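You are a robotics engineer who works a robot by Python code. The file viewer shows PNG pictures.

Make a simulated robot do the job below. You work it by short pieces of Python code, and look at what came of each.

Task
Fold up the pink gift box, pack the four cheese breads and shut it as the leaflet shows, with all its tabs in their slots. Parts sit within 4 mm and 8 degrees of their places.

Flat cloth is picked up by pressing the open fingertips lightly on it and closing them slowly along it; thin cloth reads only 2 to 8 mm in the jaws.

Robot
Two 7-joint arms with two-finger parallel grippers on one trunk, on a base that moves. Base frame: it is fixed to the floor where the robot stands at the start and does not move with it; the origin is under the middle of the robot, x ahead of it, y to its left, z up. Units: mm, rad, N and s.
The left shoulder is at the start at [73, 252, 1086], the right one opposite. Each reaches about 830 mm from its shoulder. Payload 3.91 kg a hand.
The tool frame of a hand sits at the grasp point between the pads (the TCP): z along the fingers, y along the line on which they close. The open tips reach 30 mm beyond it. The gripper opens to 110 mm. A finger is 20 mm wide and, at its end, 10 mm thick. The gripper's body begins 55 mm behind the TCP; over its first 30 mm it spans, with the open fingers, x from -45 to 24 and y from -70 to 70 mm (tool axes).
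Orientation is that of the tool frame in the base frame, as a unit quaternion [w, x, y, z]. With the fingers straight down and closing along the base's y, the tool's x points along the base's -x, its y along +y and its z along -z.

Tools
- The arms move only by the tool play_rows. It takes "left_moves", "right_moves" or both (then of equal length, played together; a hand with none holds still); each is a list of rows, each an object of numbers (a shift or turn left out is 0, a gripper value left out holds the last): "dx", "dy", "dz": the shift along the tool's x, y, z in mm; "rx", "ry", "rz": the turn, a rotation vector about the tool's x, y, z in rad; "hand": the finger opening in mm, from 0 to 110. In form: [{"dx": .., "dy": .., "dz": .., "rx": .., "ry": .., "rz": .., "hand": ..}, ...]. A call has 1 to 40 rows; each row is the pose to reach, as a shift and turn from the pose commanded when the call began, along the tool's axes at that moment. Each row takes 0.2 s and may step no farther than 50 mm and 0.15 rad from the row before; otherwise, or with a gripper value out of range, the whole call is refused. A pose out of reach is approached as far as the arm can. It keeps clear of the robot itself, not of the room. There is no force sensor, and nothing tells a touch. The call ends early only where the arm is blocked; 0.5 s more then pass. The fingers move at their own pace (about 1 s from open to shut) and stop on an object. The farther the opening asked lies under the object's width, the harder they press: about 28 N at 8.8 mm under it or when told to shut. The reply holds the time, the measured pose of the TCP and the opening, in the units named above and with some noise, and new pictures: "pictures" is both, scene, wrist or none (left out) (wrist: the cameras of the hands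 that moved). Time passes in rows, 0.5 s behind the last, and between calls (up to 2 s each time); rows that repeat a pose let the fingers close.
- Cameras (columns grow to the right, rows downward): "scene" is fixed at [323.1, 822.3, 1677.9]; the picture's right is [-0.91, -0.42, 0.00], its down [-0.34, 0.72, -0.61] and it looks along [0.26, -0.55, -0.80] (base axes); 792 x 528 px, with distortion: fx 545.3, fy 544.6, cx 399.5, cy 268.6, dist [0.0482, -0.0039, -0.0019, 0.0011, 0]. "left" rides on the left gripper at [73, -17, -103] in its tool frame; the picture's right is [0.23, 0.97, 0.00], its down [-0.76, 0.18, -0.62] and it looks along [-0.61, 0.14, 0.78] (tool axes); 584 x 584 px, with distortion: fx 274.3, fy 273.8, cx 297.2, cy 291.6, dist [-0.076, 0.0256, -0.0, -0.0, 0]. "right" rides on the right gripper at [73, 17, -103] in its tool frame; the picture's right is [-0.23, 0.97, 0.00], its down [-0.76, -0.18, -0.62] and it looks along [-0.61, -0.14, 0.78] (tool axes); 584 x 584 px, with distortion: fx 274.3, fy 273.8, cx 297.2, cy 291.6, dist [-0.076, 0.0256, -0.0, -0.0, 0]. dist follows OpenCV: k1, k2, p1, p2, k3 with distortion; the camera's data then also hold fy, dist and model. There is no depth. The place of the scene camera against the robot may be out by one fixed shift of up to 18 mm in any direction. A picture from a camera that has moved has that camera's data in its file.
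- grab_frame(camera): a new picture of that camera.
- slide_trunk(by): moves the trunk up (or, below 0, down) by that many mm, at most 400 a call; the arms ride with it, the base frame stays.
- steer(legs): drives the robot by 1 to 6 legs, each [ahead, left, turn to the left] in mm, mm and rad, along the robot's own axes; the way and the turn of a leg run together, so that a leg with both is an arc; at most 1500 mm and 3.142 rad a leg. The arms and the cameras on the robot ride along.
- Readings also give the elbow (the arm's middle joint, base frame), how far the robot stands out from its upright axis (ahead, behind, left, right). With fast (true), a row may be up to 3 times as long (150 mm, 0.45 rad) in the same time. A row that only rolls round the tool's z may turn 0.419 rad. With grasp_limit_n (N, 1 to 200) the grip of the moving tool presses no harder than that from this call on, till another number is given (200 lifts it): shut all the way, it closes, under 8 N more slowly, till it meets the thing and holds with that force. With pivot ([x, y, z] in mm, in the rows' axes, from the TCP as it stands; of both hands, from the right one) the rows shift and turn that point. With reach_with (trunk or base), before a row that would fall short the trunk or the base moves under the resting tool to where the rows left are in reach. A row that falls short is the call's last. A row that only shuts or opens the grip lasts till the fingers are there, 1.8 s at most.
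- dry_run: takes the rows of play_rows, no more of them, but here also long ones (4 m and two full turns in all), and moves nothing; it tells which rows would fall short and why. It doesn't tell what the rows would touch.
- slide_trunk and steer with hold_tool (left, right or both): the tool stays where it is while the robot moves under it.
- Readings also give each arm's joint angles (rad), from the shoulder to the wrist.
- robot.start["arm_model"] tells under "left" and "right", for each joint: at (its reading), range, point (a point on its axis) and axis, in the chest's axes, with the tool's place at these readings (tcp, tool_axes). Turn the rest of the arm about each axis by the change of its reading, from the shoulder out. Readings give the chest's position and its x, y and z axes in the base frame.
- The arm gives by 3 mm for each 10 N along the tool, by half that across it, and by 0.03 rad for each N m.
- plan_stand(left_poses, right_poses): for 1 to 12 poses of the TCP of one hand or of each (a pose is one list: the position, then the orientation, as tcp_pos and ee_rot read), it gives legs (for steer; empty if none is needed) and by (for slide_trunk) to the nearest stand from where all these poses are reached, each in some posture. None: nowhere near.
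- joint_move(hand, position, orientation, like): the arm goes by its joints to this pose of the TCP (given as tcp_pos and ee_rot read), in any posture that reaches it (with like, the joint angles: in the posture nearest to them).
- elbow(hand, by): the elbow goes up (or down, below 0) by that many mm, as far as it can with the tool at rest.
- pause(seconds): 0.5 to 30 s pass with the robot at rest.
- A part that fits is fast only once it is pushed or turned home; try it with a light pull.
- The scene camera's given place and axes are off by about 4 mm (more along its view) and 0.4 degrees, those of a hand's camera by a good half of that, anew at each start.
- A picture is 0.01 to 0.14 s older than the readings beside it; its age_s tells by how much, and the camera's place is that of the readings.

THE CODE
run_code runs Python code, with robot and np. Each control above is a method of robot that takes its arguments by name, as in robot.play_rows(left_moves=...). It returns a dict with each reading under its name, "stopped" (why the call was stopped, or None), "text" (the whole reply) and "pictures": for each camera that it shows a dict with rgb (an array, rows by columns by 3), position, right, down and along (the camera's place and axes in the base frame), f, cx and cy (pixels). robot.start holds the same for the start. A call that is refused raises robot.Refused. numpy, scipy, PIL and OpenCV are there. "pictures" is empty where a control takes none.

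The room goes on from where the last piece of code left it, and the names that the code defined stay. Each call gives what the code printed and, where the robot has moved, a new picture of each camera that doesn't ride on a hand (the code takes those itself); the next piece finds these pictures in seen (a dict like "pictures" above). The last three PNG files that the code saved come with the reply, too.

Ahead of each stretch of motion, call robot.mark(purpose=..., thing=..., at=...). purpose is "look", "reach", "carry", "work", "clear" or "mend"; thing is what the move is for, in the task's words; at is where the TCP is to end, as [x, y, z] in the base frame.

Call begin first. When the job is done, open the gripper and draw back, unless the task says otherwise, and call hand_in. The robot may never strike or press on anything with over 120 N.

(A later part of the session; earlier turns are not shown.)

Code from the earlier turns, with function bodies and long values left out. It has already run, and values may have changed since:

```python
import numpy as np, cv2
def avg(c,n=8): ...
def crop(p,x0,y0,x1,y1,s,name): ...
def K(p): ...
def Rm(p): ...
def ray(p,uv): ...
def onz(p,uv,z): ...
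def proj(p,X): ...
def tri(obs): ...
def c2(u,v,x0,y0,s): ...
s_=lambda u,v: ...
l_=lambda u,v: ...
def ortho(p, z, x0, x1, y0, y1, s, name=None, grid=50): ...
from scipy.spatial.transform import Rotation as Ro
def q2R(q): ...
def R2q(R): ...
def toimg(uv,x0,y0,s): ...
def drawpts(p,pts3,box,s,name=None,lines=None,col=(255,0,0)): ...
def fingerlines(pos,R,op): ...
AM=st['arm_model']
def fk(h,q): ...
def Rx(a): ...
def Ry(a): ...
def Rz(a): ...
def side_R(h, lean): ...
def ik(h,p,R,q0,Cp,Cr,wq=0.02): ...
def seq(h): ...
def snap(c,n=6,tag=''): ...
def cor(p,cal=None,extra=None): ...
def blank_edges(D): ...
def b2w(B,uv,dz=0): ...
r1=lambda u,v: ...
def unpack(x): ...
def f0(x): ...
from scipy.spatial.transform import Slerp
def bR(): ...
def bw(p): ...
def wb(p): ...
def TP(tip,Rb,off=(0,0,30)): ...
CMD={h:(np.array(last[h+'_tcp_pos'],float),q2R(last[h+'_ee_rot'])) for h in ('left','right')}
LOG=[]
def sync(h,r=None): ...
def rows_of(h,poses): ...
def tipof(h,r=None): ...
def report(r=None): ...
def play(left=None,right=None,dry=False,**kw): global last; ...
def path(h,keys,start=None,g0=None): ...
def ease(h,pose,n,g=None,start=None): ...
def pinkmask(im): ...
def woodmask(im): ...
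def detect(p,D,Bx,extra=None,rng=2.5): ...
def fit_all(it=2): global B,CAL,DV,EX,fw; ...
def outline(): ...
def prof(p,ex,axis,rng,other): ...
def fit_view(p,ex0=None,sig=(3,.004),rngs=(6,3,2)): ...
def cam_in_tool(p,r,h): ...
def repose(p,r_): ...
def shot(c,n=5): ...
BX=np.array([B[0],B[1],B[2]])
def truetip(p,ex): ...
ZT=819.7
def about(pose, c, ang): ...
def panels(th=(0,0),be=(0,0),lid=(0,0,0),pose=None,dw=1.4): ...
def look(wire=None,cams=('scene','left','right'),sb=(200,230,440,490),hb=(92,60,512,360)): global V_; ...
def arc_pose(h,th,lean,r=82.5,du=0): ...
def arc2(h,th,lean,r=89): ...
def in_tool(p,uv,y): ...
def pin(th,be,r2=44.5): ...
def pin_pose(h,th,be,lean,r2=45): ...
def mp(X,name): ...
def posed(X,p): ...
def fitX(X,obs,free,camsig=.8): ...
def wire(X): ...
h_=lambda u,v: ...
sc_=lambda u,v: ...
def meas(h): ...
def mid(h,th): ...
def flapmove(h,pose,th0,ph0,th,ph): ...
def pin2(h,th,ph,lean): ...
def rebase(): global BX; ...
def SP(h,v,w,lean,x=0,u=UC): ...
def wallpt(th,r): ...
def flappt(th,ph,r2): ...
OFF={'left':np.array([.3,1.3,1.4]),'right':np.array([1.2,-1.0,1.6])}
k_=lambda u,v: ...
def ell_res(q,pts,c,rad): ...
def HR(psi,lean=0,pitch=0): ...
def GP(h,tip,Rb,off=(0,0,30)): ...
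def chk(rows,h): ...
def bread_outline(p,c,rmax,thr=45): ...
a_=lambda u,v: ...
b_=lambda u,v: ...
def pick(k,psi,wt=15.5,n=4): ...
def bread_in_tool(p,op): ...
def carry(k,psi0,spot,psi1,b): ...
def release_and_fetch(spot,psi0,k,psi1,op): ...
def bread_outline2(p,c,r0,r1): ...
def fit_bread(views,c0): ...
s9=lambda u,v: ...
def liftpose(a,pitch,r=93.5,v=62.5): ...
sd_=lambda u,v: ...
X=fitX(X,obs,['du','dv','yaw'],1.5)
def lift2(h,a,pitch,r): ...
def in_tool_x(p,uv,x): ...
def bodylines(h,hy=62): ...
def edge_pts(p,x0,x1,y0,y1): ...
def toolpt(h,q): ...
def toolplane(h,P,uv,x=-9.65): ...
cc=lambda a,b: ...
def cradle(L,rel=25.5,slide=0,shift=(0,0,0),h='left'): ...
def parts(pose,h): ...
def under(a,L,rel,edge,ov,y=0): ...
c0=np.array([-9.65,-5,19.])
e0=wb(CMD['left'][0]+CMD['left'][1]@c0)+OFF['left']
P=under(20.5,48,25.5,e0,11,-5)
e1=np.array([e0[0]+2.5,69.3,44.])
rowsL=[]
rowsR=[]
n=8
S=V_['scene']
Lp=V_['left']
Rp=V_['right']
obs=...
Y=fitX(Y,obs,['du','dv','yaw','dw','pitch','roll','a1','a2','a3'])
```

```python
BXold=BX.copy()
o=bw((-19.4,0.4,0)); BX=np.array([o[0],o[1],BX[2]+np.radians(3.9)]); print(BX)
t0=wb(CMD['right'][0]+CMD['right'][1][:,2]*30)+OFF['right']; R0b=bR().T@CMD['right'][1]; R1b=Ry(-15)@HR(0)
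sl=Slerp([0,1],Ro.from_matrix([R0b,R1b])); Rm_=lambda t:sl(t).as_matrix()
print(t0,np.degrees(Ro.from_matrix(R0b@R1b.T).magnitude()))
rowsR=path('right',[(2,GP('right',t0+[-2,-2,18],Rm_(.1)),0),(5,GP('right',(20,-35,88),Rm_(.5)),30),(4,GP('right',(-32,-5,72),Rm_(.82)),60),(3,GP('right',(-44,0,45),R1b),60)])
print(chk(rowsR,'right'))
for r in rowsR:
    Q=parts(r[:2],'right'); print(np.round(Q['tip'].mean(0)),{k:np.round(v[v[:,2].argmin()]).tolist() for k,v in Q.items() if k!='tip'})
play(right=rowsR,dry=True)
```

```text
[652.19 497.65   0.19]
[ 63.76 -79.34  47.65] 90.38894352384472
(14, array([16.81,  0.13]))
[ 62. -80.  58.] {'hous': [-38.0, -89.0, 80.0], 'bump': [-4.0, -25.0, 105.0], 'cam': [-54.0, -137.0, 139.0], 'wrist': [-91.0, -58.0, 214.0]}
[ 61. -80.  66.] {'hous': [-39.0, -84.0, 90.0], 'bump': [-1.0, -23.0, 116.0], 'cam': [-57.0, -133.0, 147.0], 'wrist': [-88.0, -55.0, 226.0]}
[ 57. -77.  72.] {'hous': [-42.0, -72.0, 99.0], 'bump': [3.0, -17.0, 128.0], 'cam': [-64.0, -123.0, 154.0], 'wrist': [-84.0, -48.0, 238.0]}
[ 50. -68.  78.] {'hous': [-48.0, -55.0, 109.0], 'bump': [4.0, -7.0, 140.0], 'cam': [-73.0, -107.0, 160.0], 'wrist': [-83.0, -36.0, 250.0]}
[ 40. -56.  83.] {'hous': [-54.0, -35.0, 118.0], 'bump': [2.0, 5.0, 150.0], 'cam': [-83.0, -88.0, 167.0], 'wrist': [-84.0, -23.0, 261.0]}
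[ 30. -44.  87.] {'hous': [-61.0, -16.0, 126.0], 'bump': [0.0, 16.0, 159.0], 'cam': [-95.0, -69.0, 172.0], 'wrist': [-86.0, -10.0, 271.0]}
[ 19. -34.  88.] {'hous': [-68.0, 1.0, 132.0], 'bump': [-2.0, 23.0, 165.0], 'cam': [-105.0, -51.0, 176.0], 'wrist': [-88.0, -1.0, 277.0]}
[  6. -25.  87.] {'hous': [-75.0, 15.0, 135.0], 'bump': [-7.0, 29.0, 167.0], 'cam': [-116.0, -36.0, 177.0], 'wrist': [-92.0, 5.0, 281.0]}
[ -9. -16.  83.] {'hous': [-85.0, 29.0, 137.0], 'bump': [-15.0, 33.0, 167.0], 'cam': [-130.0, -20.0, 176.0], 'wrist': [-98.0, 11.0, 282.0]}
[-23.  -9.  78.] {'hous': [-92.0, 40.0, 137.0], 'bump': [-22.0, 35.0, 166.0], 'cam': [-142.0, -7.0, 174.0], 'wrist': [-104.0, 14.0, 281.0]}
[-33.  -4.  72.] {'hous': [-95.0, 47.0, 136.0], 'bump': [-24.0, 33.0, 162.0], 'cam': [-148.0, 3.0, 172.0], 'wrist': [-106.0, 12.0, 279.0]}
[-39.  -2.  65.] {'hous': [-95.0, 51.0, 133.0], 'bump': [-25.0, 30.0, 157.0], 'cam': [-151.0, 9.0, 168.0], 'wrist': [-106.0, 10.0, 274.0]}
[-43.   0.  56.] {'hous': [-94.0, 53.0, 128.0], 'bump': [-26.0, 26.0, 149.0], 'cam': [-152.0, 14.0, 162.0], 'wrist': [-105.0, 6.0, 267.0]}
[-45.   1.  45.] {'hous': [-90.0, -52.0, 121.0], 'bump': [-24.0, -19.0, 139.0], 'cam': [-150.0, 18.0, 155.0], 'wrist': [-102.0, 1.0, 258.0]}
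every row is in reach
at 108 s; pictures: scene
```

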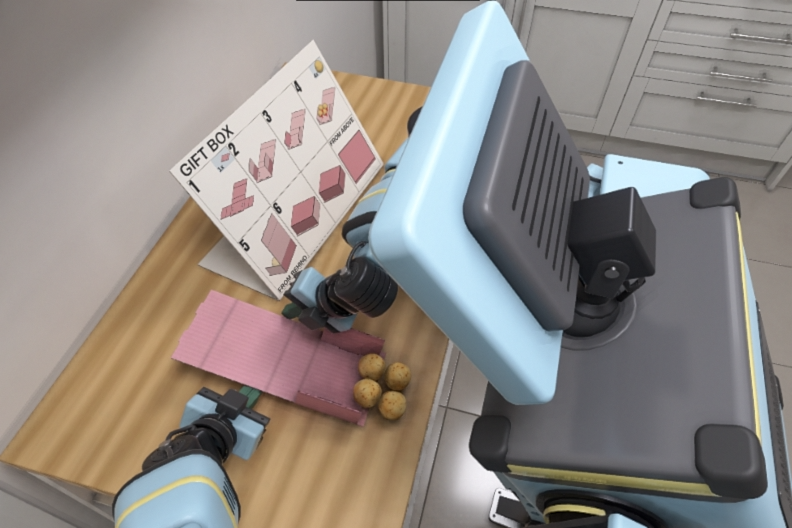

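```python
robot.mark(purpose='reach',thing='base of the gift box, to hold it down',at=[float(x) for x in GP('right',(-44,0,0),R1b)[0]])
play(right=rowsR); look(None,sb=(160,230,440,490),hb=(0,0,584,400))
```

```text
t 111.0 stopped None
left tip [66.53 49.89 23.24] err [1.3  0.25 0.42] rot err [-0.17 -0.1   0.18] open 0.0 q [2.539, 0.452, -2.559, 1.597, 0.478, 0.604, 0.841]
right tip [-44.13   0.42  43.94] err [ 0.81 -0.45 -1.08] rot err [-0.08 -0.11  0.13] open 60.2 q [2.053, 0.258, -1.461, 1.948, 1.269, -1.693, 1.597]
at 111 s; pictures: scene, a.png, b.png, c.png
```

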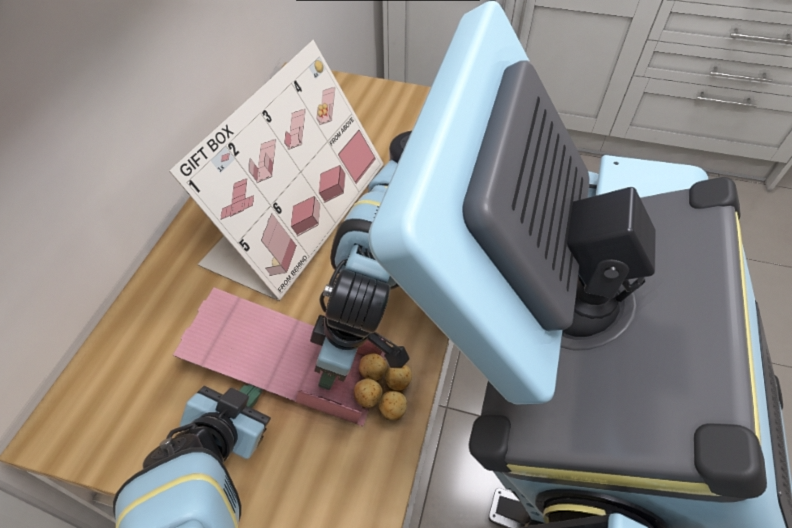

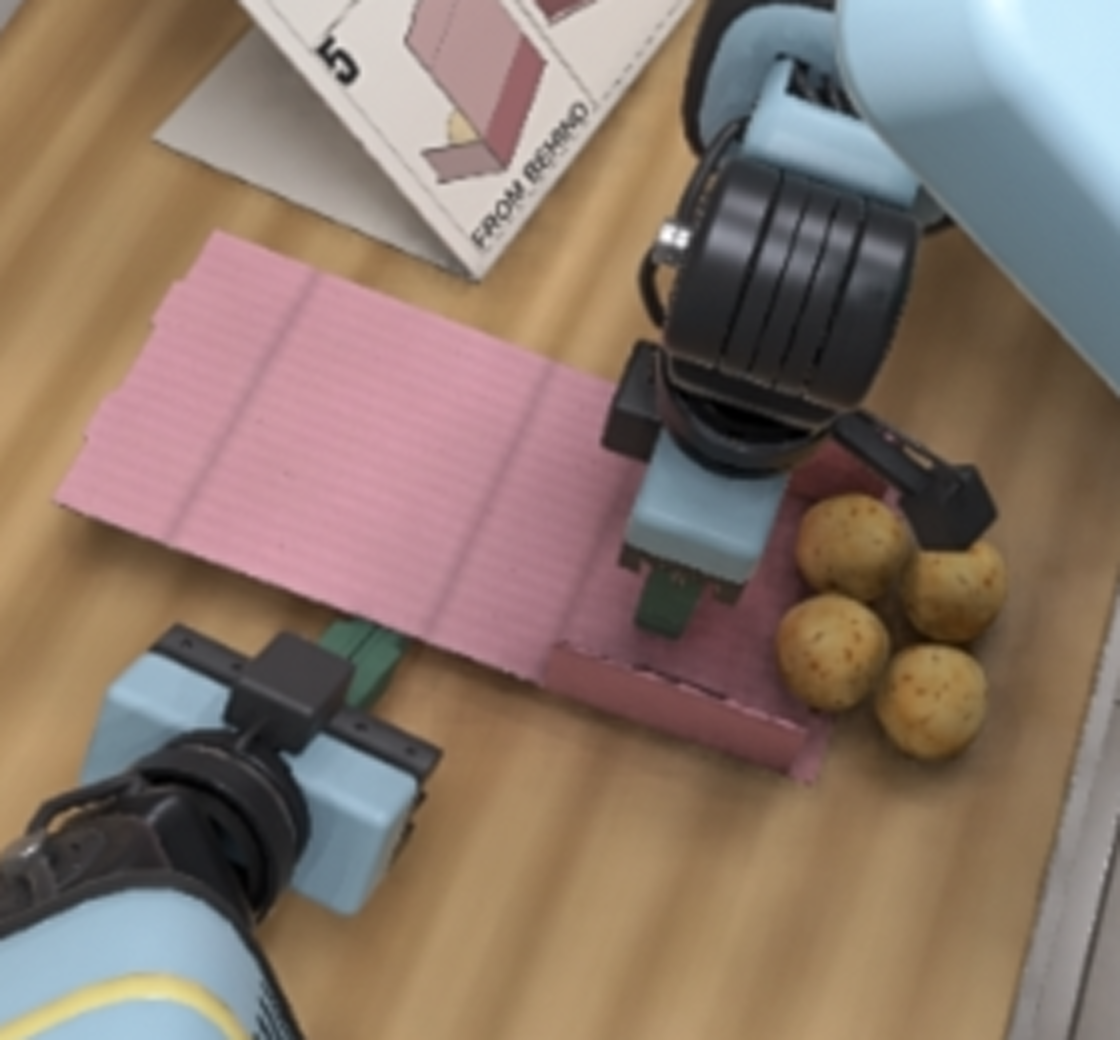

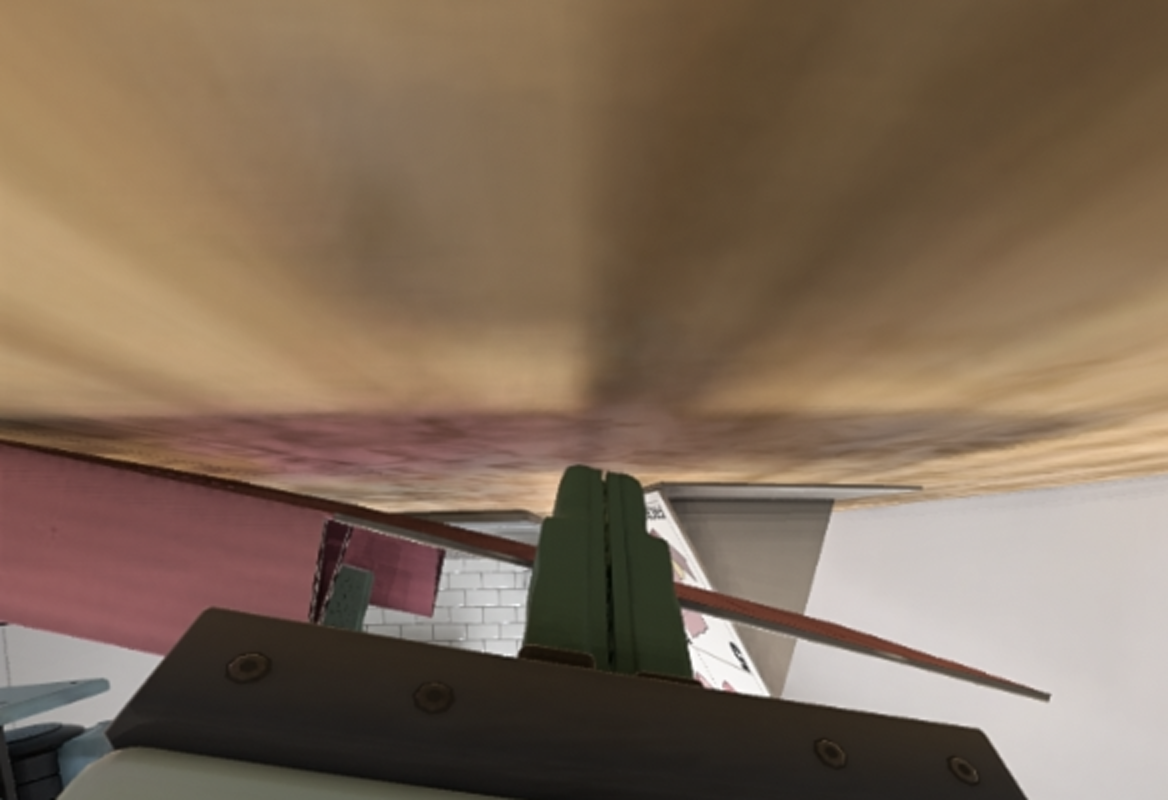

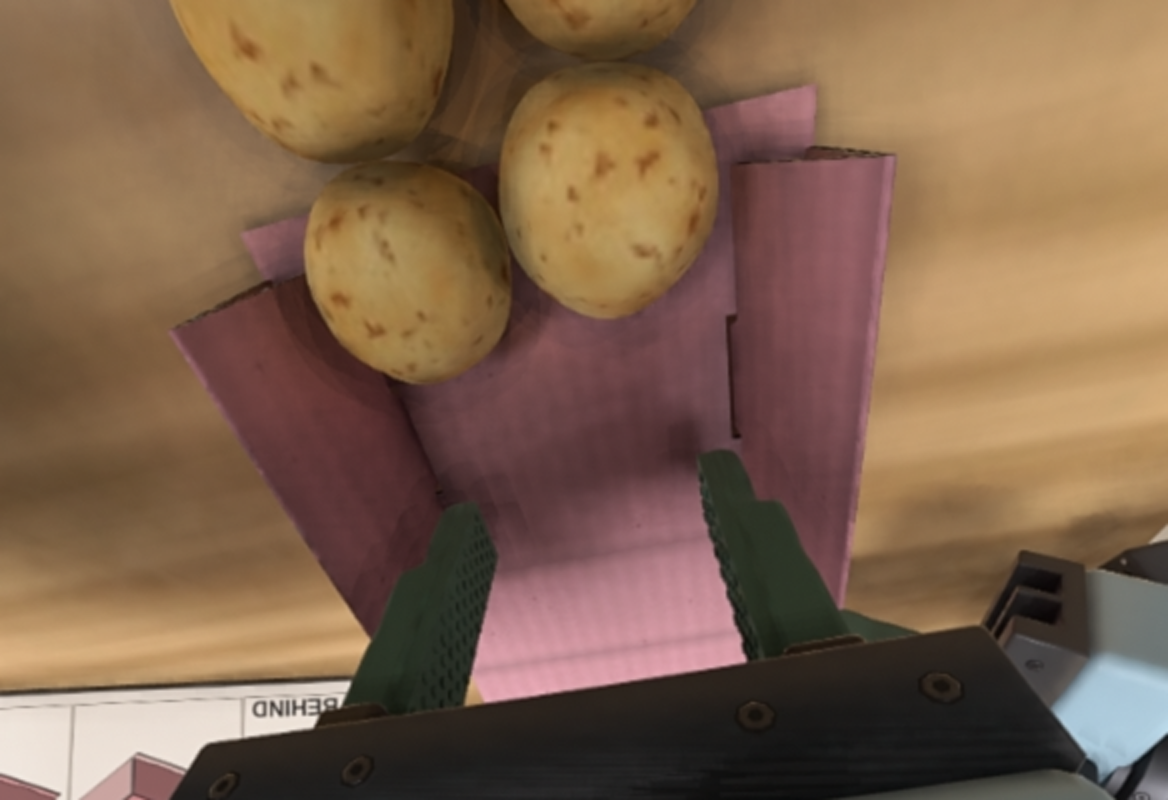

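```python
S=V_['scene']; Lp=V_['left']; Rp=V_['right']; f_=lambda u,v:c2(u,v,0,0,2)
Y.update(du=0,dv=0,yaw=0,a1=2,a2=0,a3=0)
obs=[(S,('base',-115.7,69,1),sd_(818,784)),(S,('Lm',-104.6,0,-1),sd_(812,728)),(S,('Lm',-1,0,-1),sd_(558,641)),
(S,('lid',67.9,0,1),sd_(428,640)),(S,('front',-67.9,0,1),sd_(318,269)),(S,('front',-67.9,47,1),sd_(216,230)),(S,('front',67.9,47,1),sd_(54,500)),(S,('front',67.9,0,1),sd_(168,541)),(S,('back',67.9,0,1),sd_(540,682)),
(Lp,('back',67.9,0,0),f_(333,510)),(Lp,('front',67.9,47,0),f_(1048,697)),(Rp,('base',-115.7,69,1),f_(814,86)),(Rp,('base',-115.7,-69,1),f_(243,232)),(Rp,('Lm',-104.6,0,-1),f_(891,154)),(Rp,('Rm',-104.6,0,-1),f_(174,329))]
Y=fitX(Y,obs,['du','dv','yaw','dw','pitch','roll','a1','a2','thL','thR'])
for nm in [('base',-115.7,69,-1),('base',-115.7,-69,-1),('base',0,69,-1),('base',0,-69,-1),('base',-54,0,1),('lid',67.9,13,-1),('front',0,47,0)]: print(nm,wb(posed(Y,mp(Y,nm))))
print(np.round(bR().T@CMD['left'][1],2), wb(CMD['left'][0]+CMD['left'][1]@[-9.65,0,7])+OFF['left'])
```

```text
{'du': -2.7, 'dv': -2.7, 'yaw': -1.3, 'dw': 10.7, 'pitch': -13.3, 'roll': 0.7, 'a1': 0.7, 'a2': 2.1, 'thL': 90.6, 'thR': 93.0}
res [[-1.2 -0.8 -0.8 -0.5  0.8  0.1 -0.3 -0.   1.  -0.6  0.2  0.  -0.1 -0.1 -0.1]
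 [-0.6  0.9 -0.8 -0.3  0.4 -0.1 -0.3  0.4 -0.2 -0.1  0.1 -0.6  0.8  0.1 -0.4]] cam [-0.4  -0.04 -0.49 -0.54 -0.38 -0.35]
('base', -115.7, 69, -1) [-115.17   67.83   -2.85]
('base', -115.7, -69, -1) [-118.21  -70.13   -4.44]
('base', 0, 69, -1) [-2.62 65.04 23.79]
('base', 0, -69, -1) [ -5.65 -72.91  22.2 ]
('base', -54, 0, 1) [-57.29  -2.65  13.19]
('lid', 67.9, 13, -1) [58.01 62.43 39.43]
('front', 0, 47, 0) [192.5   -8.92  79.42]
[[ 0.25  0.97 -0.  ]
 [ 0.54 -0.14 -0.83]
 [-0.8   0.2  -0.56]] [63.19 64.78 44.  ]
at 111 s; pictures: none, as the robot has not moved
```

```python
RLb=bR().T@CMD['left'][1]; CL=(-9.65,-12,7)
c=wb(CMD['left'][0]+CMD['left'][1]@CL)+OFF['left']; print(c)
def pushL(a,r,v=66.,o=(0,1.4),Rb=None):
    a=np.radians(a); return GP('left',(o[0]+r*np.cos(a)+1.35*np.sin(a),v,o[1]+r*np.sin(a)-1.35*np.cos(a)),RLb if Rb is None else Rb,CL)
a0=np.degrees(np.arctan2(c[2]-1.4,c[0]))+1.2; r0=np.hypot(c[0],c[2]-1.4); print(a0,r0,pushL(a0,r0,c[1])[0]-CMD['left'][0])
hold=GP('right',(-52.8,-1.5,-2.0),R1b,(9.3,0,30))
rowsR=path('right',[(3,GP('right',(-53.6,-1.5,15),R1b,(9.3,0,30)),60),(4,hold,60)])
A=[a0]*6+[a0+(75-a0)*(.5*t+.5*t*t*(3-2*t)) for t in np.linspace(0,1,8)[1:]]+[75,68,56,47,44]
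rowsL=[(*pushL(a,r0,c[1]-min(1,i/12)*2),None) for i,a in enumerate(A)]
print(chk(rowsL,'left'),chk(rowsR,'right'))
robot.mark(purpose='work',thing='back wall of the gift box (base held down)',at=[float(x) for x in rowsL[-1][0]])
play(left=rowsL,right=rowsR); look(None,sb=(160,230,440,490),hb=(0,0,584,400))
```

```text
[51.56 66.44 41.57]
39.126488672354355 65.35929557569344 [-0.   -0.    0.02]
(18, array([13.67,  0.  ])) (7, array([10.9,  0. ]))
t 115.2 stopped None
left tip [62.27 48.81 28.3 ] err [0.61 1.15 1.26] rot err [-0.07 -0.22  0.16] open 0.0 q [2.449, 0.574, -2.344, 1.62, 0.086, 0.546, 1.143]
right tip [-43.1   -0.64   5.67] err [ 1.54 -0.05  5.22] rot err [ 0.04 -0.35 -0.09] open 59.9 q [2.005, 0.267, -1.524, 1.948, 1.192, -1.641, 1.606]
at 115 s; pictures: scene, a.png, b.png, c.png
```

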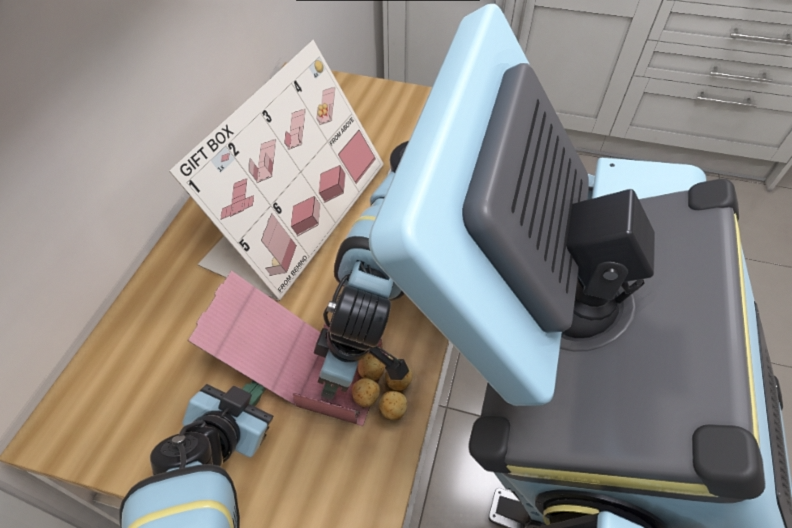

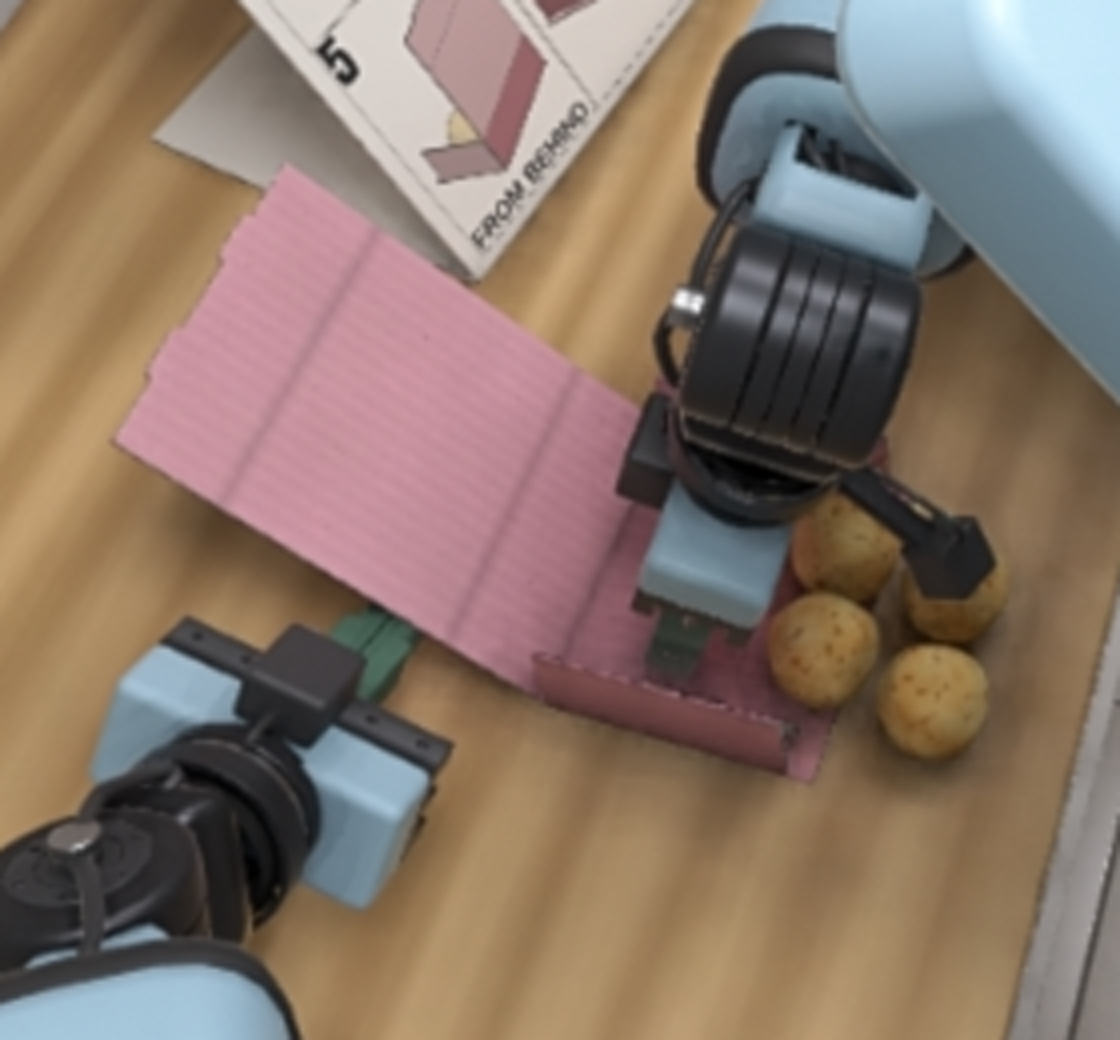

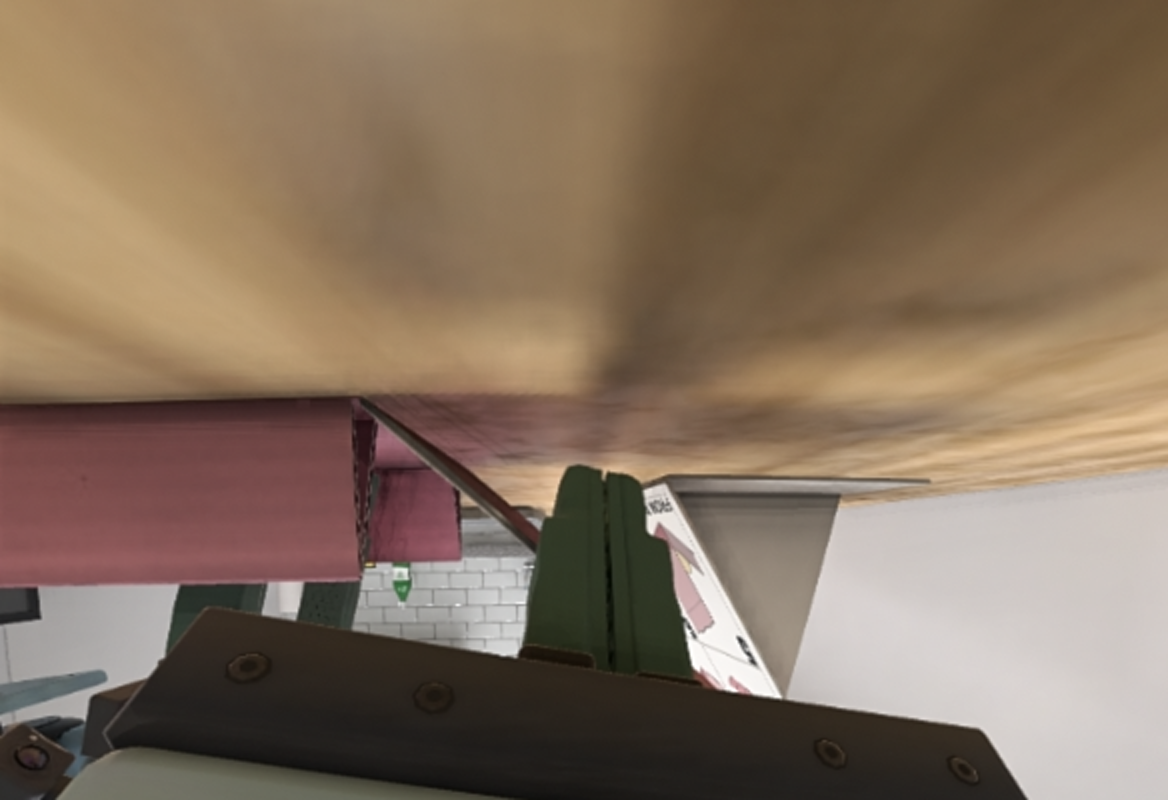

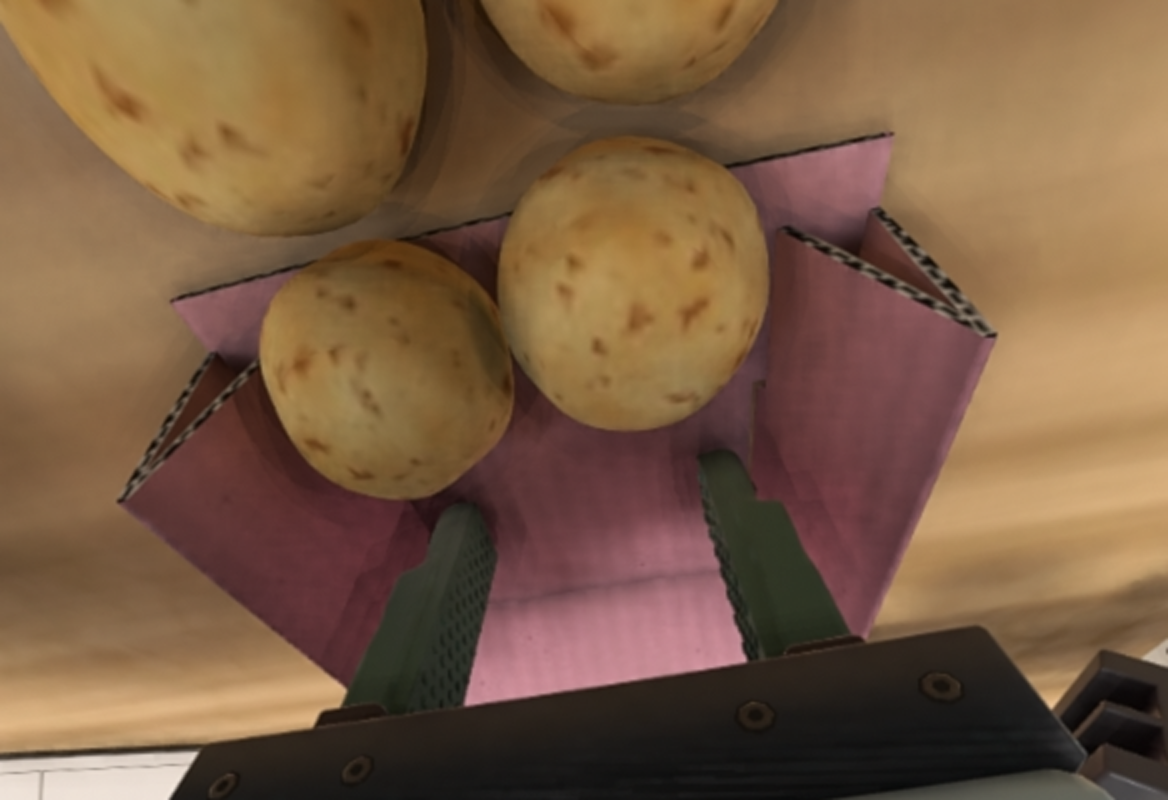

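```python
S=V_['scene']; Lp=V_['left']; Rp=V_['right']
X.update(du=0,dv=0,yaw=0,dw=0,pitch=0,roll=0,a1=44,a2=0,a3=0)
obs=[(S,('base',-115.7,69,1),sd_(815,779)),(S,('Lm',-104.6,0,-1),sd_(787,727)),(S,('Lm',-1,0,-1),sd_(534,654)),
(S,('lid',67.9,0,1),sd_(452,644)),(S,('lid',-67.9,0,1),sd_(580,369)),(S,('front',-67.9,0,1),sd_(381,226)),(S,('front',-67.9,47,1),sd_(286,163)),(S,('front',67.9,47,1),sd_(114,437)),(S,('front',67.9,0,1),sd_(222,503)),
(Lp,('back',67.9,0,0),f_(360,399)),(Lp,('Lm',-1,0,-1),f_(360,580)),(Lp,('Rm',-1,0,-1),f_(461,558)),(Rp,('base',-115.7,69,1),f_(892,135)),(Rp,('base',-115.7,-69,1),f_(172,303)),(Rp,('Lm',-104.6,0,-1),f_(996,336)),(Rp,('Rm',-104.6,0,-1),f_(119,502)),(Rp,('Lw',-104.6,2,-1),f_(880,207)),(Rp,('Rw',-104.6,2,-1),f_(211,353))]
X=fitX(X,obs,['du','dv','yaw','dw','a1','a2','a3','thL','thR'])
for uv in [(845,548),(824,650),(954,587),(932,702)]: print(wb(onz(cor(S),sd_(*uv),ZT+22)))
look(wire(X),sb=(160,230,440,490),hb=(0,0,584,400))
```

```text
{'du': -2.6, 'dv': -3.7, 'yaw': -2.5, 'dw': -1.2, 'a1': 40.7, 'a2': 2.7, 'a3': -1.7, 'thL': 90.4, 'thR': 91.4}
res [[-0.7 -2.2 -0.8 -0.9  0.4  0.1  0.   0.1  0.3 -0.8 -0.   0.4  0.1 -0.3  0.2  0.1 -0.2 -0.7]
 [ 0.6 -1.1 -0.6 -0.2 -0.9  0.2 -0.4  1.5  0.9 -0.8 -0.4  1.2  0.1 -0.4 -0.2  0.1  0.4  0.3]] cam [-0.56 -0.96 -0.52 -1.2   0.17 -1.91]
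[-103.12  -24.34   22.  ]
[-107.39   21.83   22.  ]
[-151.84  -18.18   22.  ]
[-155.55   32.68   22.  ]
at 115 s; pictures: a.png, b.png, c.png
```

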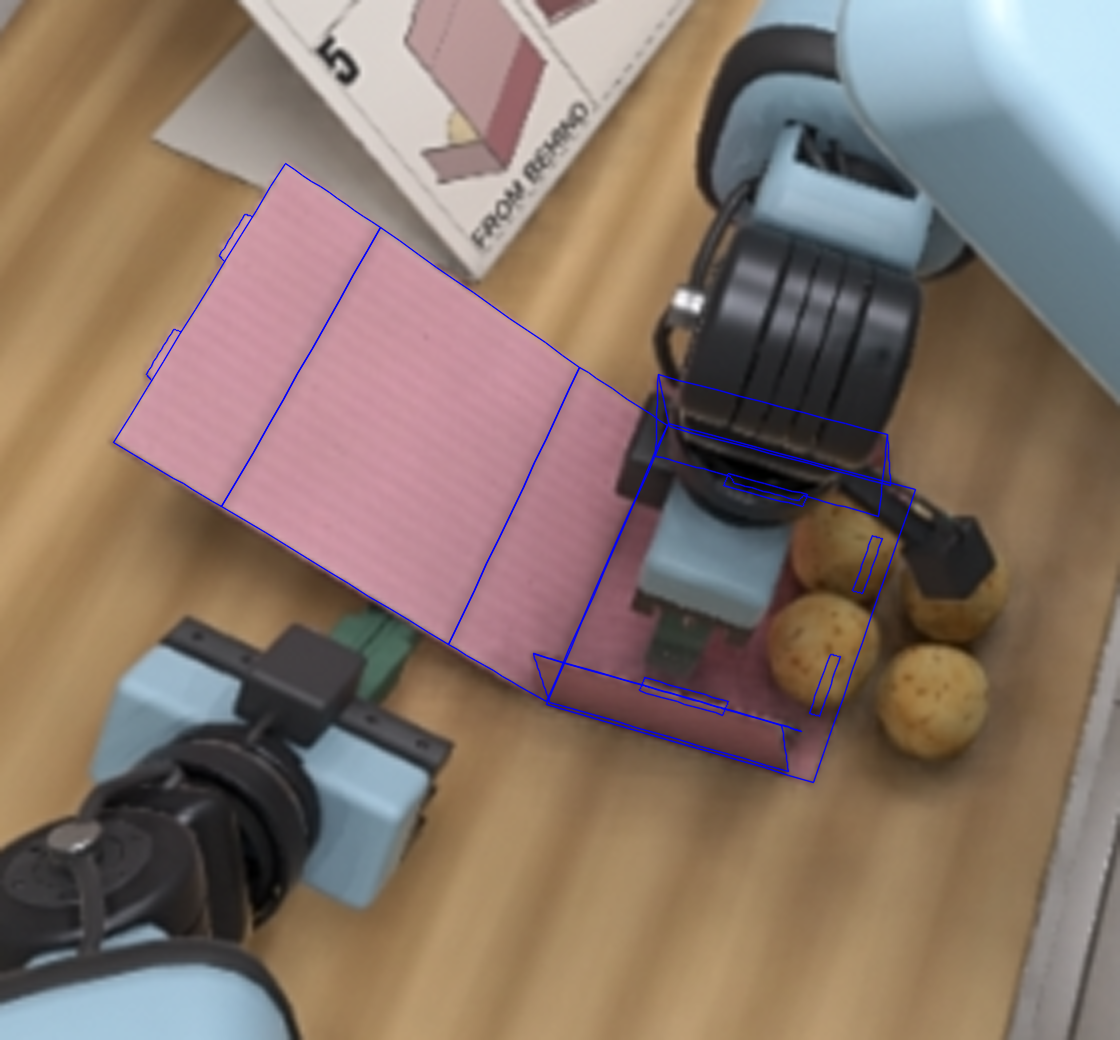

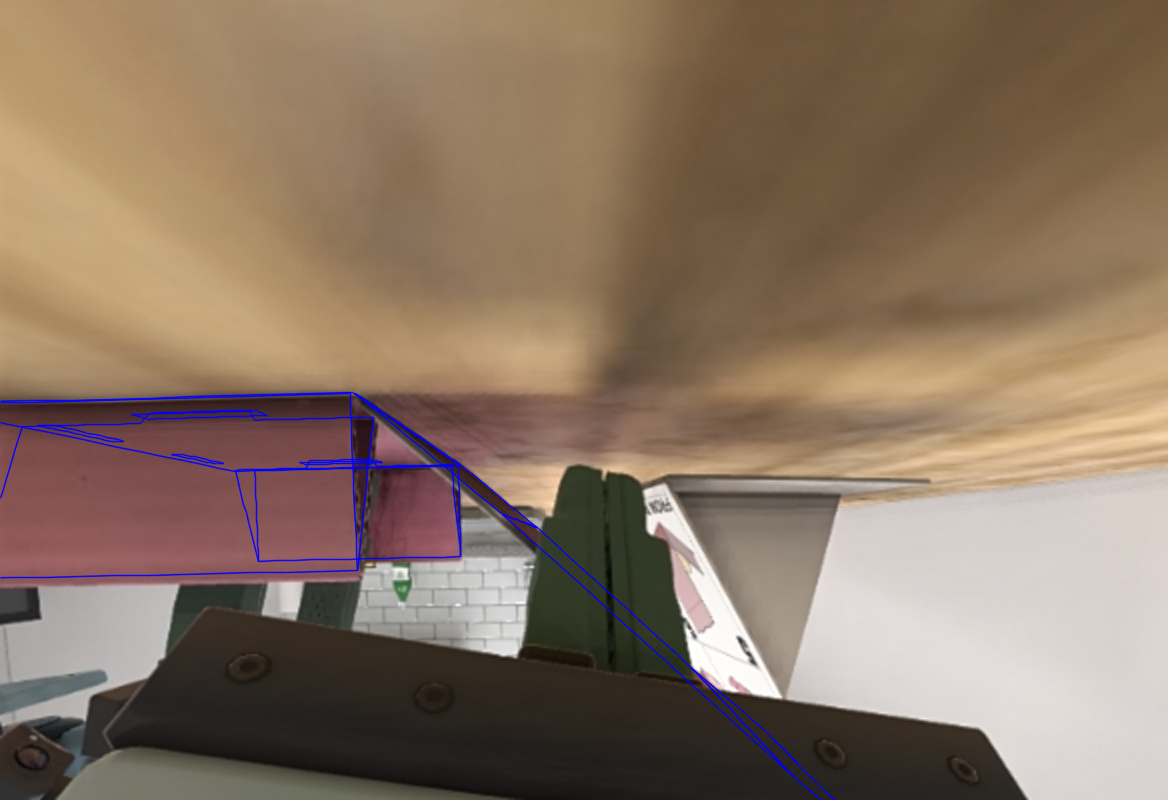

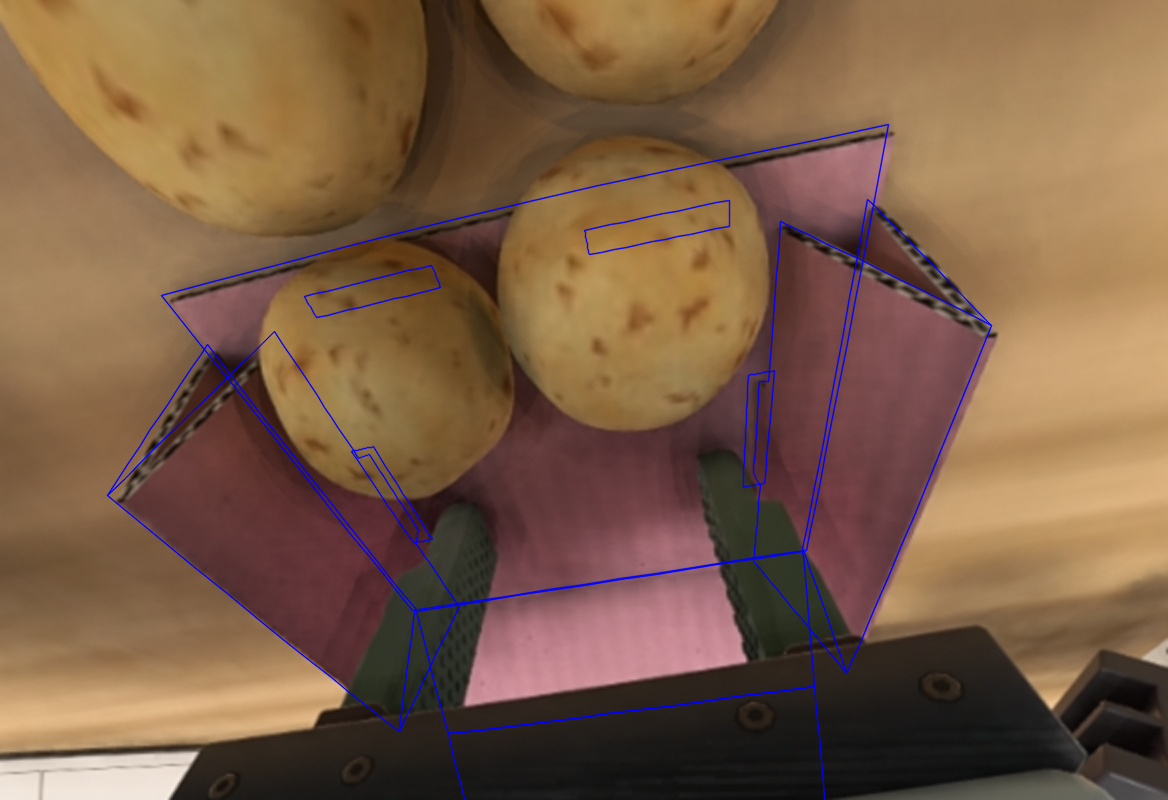

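```python
X['dw']=0; Rw=bR()@RLb; rebase(); RLb=bR().T@Rw
print(BX,AM['right']['range'])
B={}
for k,uv in dict(R1=(845,548),L1=(824,650),R2=(954,587),L2=(932,702)).items():
    B[k]=wb(onz(cor(S),sd_(*uv),ZT+(22 if k[1]=='1' else 19.5))); print(k,B[k])
for k,vs in (('L2',[S]),('L1',[S,Rp]),('R1',[Rp])):
    try: print(k,fit_bread(vs,B[k]))
    except Exception as e: print(k,e)
print([ (round(r['t'],1),r['right_opening'],r['left_opening'],round(tipof('right',r)[2],1)) for r in LOG if 35<r['right_opening']<48][:12])
```

```text
[650.74 491.18   0.15] [[-1.15192, 2.96706], [-0.40143, 2.56563], [-2.56563, 2.56563], [0.03491, 2.51327], [-2.86234, 2.86234], [-2.00713, 2.00713], [-3.00197, 3.00197]]
R1 [-99.57 -22.65  22.  ]
L1 [-105.86   23.28   22.  ]
R2 [-148.17  -19.81   19.5 ]
L2 [-154.12   31.     19.5 ]
L2 [-264.4   370.41  830.03    0.04   21.  ]
L1 [-104.94   20.7    17.02   23.25   26.26]
R1 [-108.83  -15.82   36.37   18.02   20.81]
[(48.6, 44.5, 0.0, np.float64(15.3)), (51.9, 44.6, 0.0, np.float64(32.1)), (54.6, 44.8, 0.0, np.float64(15.9)), (61.6, 43.5, 0.0, np.float64(14.2)), (65.7, 43.5, 0.0, np.float64(16.4)), (72.3, 44.5, 0.0, np.float64(13.6)), (77.0, 44.5, 0.0, np.float64(17.0)), (84.0, 44.4, 0.0, np.float64(15.0)), (88.3, 44.3, 0.0, np.float64(15.8))]
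at 115 s; pictures: none, as the robot has not moved
```

```python
def now(h,off=(0,0,30)): return wb(CMD[h][0]+CMD[h][1]@np.array(off,float))+OFF[h]
t0=now('right'); print(t0, now('left',CL))
b=B['L2']; G=lambda u,v,w,psi,p=0:GP('right',(u,v,w),Ry(-p)@HR(psi))
rowsR=path('right',[(2,GP('right',t0+[0,0,8],bR().T@CMD['right'][1]),60),(2,G(-52,5,50,-5,11),60),(2,G(-100,16,68,-20,6),62),(3,G(b[0]+2,b[1]-1,52,-41,1),62),(3,G(b[0],b[1],13.5,-45),62)])
rowsL=ease('left',pushL(31,95,67),4)
print(chk(rowsR,'right'),chk(rowsL,'left'))
for r in rowsR: print(np.round(wb(r[0]+r[1][:,2]*30)),end=' ')
r=robot.dry_run(right_moves=rows_of('right',rowsR)); print(r['text'])
```

```text
[-41.37   2.72   0.41] [47.52 72.64 45.83]
(12, array([27.04,  0.14])) (4, array([10.46,  0.  ]))
[-42.   4.   3.] [-42.   4.   8.] [-46.   4.  28.] [-53.   6.  50.] [-74.  11.  62.] [-101.   17.   68.] [-123.   23.   66.] [-144.   28.   59.] [-153.   31.   52.] [-154.   31.   42.] [-155.   32.   29.] [-155.   32.   14.] every row is in reach
at 115 s; pictures: scene
```

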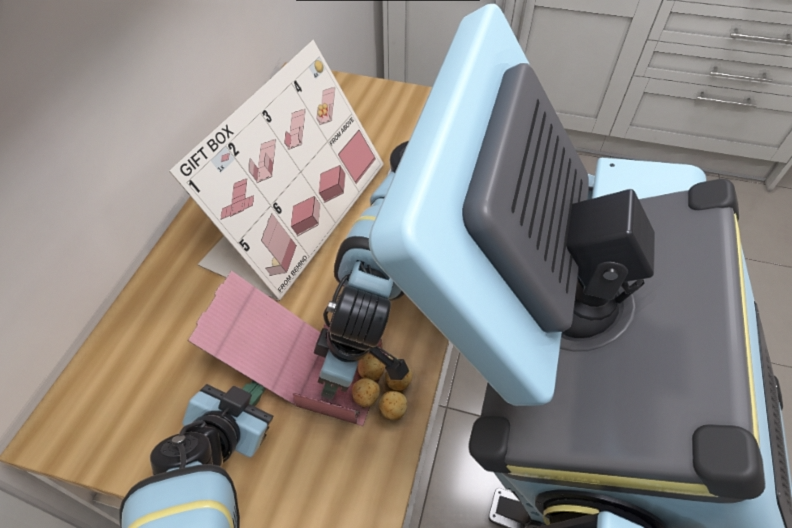

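```python
robot.mark(purpose='mend',thing='cheese bread that slid out (left one on the table)',at=[float(x) for x in rowsR[-1][0]])
play(left=rowsL,right=rowsR); look(None,sb=(160,230,440,490),hb=(0,0,584,400))
```

```text
t 118.1 stopped None
left tip [97.66 52.23 31.18] err [1.24 1.37 0.82] rot err [-0.04 -0.08  0.08] open 0.0 q [2.372, 0.531, -2.262, 1.452, -0.003, 0.637, 1.227]
right tip [-156.14   31.08   13.2 ] err [-0.86 -0.89 -0.3 ] rot err [ 0.15  0.31 -0.04] open 61.8 q [2.051, 0.161, -1.543, 2.039, 1.511, -1.616, 2.651]
at 118 s; pictures: scene, a.png, b.png, c.png
```

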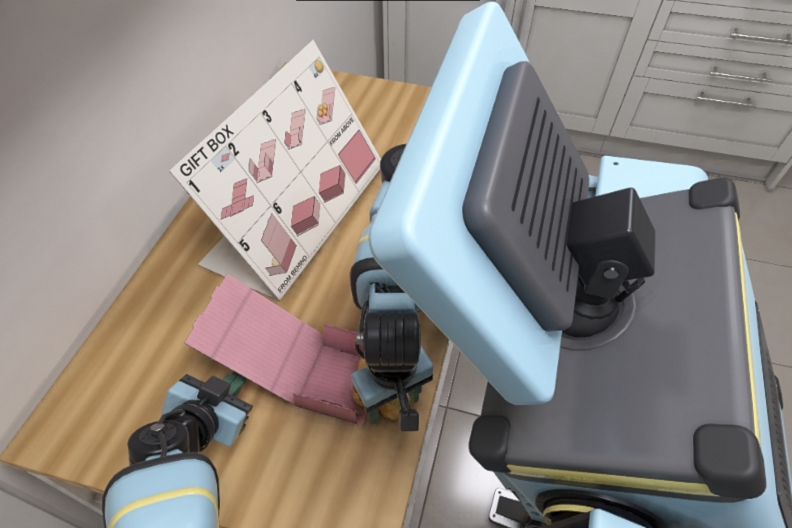

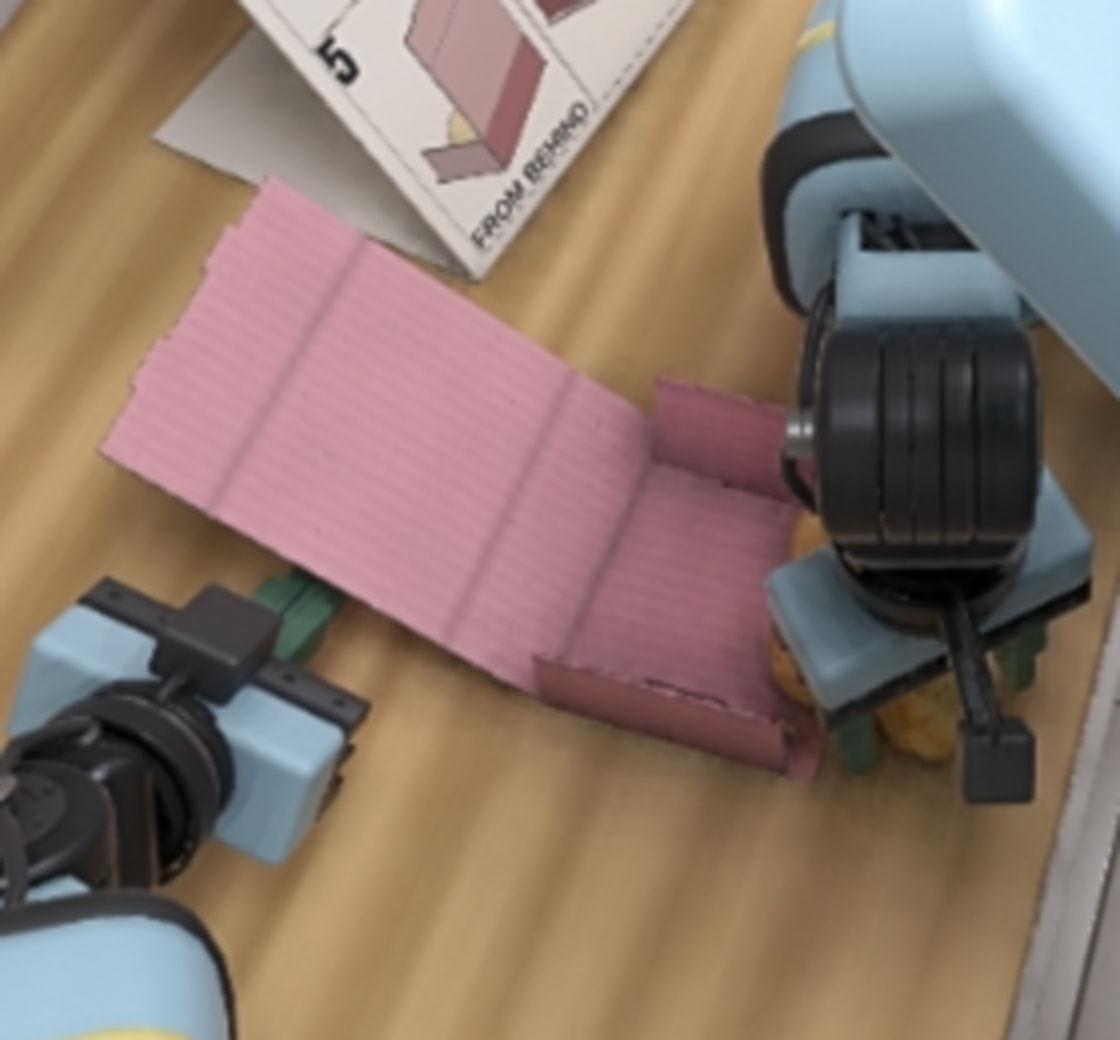

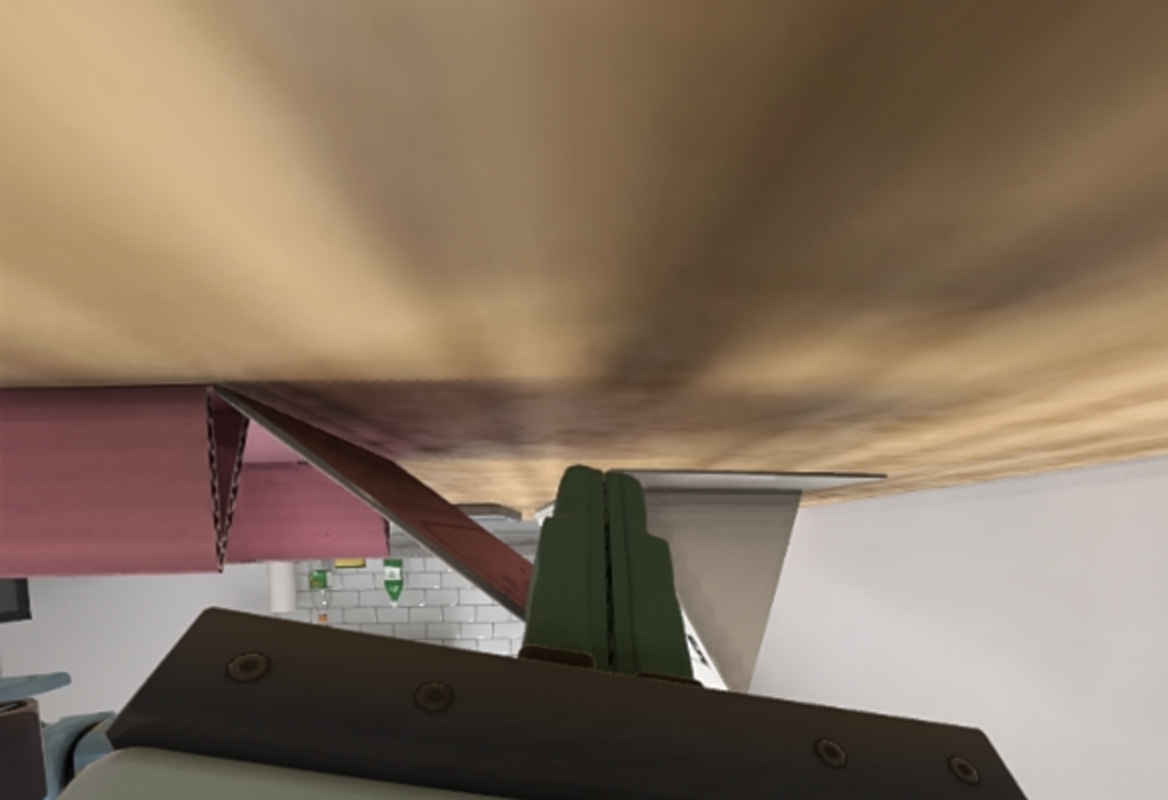

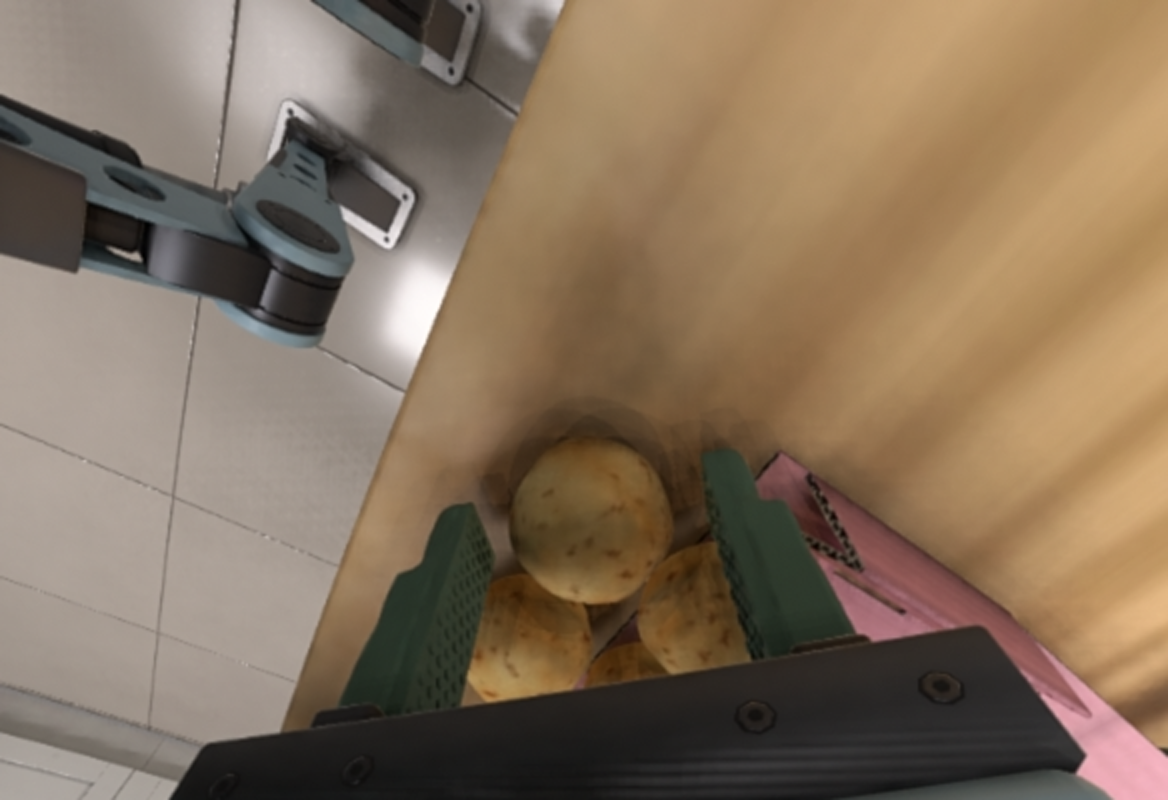

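```python
Rp=V_['right']; c=onz(cor(Rp),f_(591,520),ZT+19.5); p,R=meas('right'); print(wb(c), R.T@(c-p))
print(wb(onz(cor(Rp),f_(780,454),ZT+2.7)),wb(onz(cor(V_['scene']),sd_(815,779),ZT+2.7)))
b=now('right')
rows=[(*CMD['right'],38)]
rows+=path('right',[(2,G(b[0]-2,b[1],45,-46),38),(2,G(-125,28,68,-51),38),(3,G(-45,25.5,60,-59),38),(2,G(-29.5,25,35,-62),38),(3,G(-28.5,25,15.8,-62),38)])
print(chk(rows,'right'))
for r in rows: print(np.round(wb(r[0]+r[1][:,2]*30)),end=' ')
r=robot.dry_run(right_moves=rows_of('right',rows)); print(r['text'])
```

```text
[-156.57   31.46   19.5 ] [ 0.61 -0.05 23.7 ]
[-117.75   69.48    2.7 ] [-116.49   68.56    2.7 ]
(13, array([31.79,  0.05]))
[-155.   32.   14.] [-157.   32.   30.] [-157.   32.   45.] [-146.   31.   60.] [-126.   29.   68.] [-99.  28.  67.] [-68.  27.  64.] [-46.  26.  60.] [-36.  26.  49.] [-30.  26.  35.] [-30.  26.  27.] [-30.  26.  20.] [-29.  26.  16.] every row is in reach
at 118 s; pictures: scene
```

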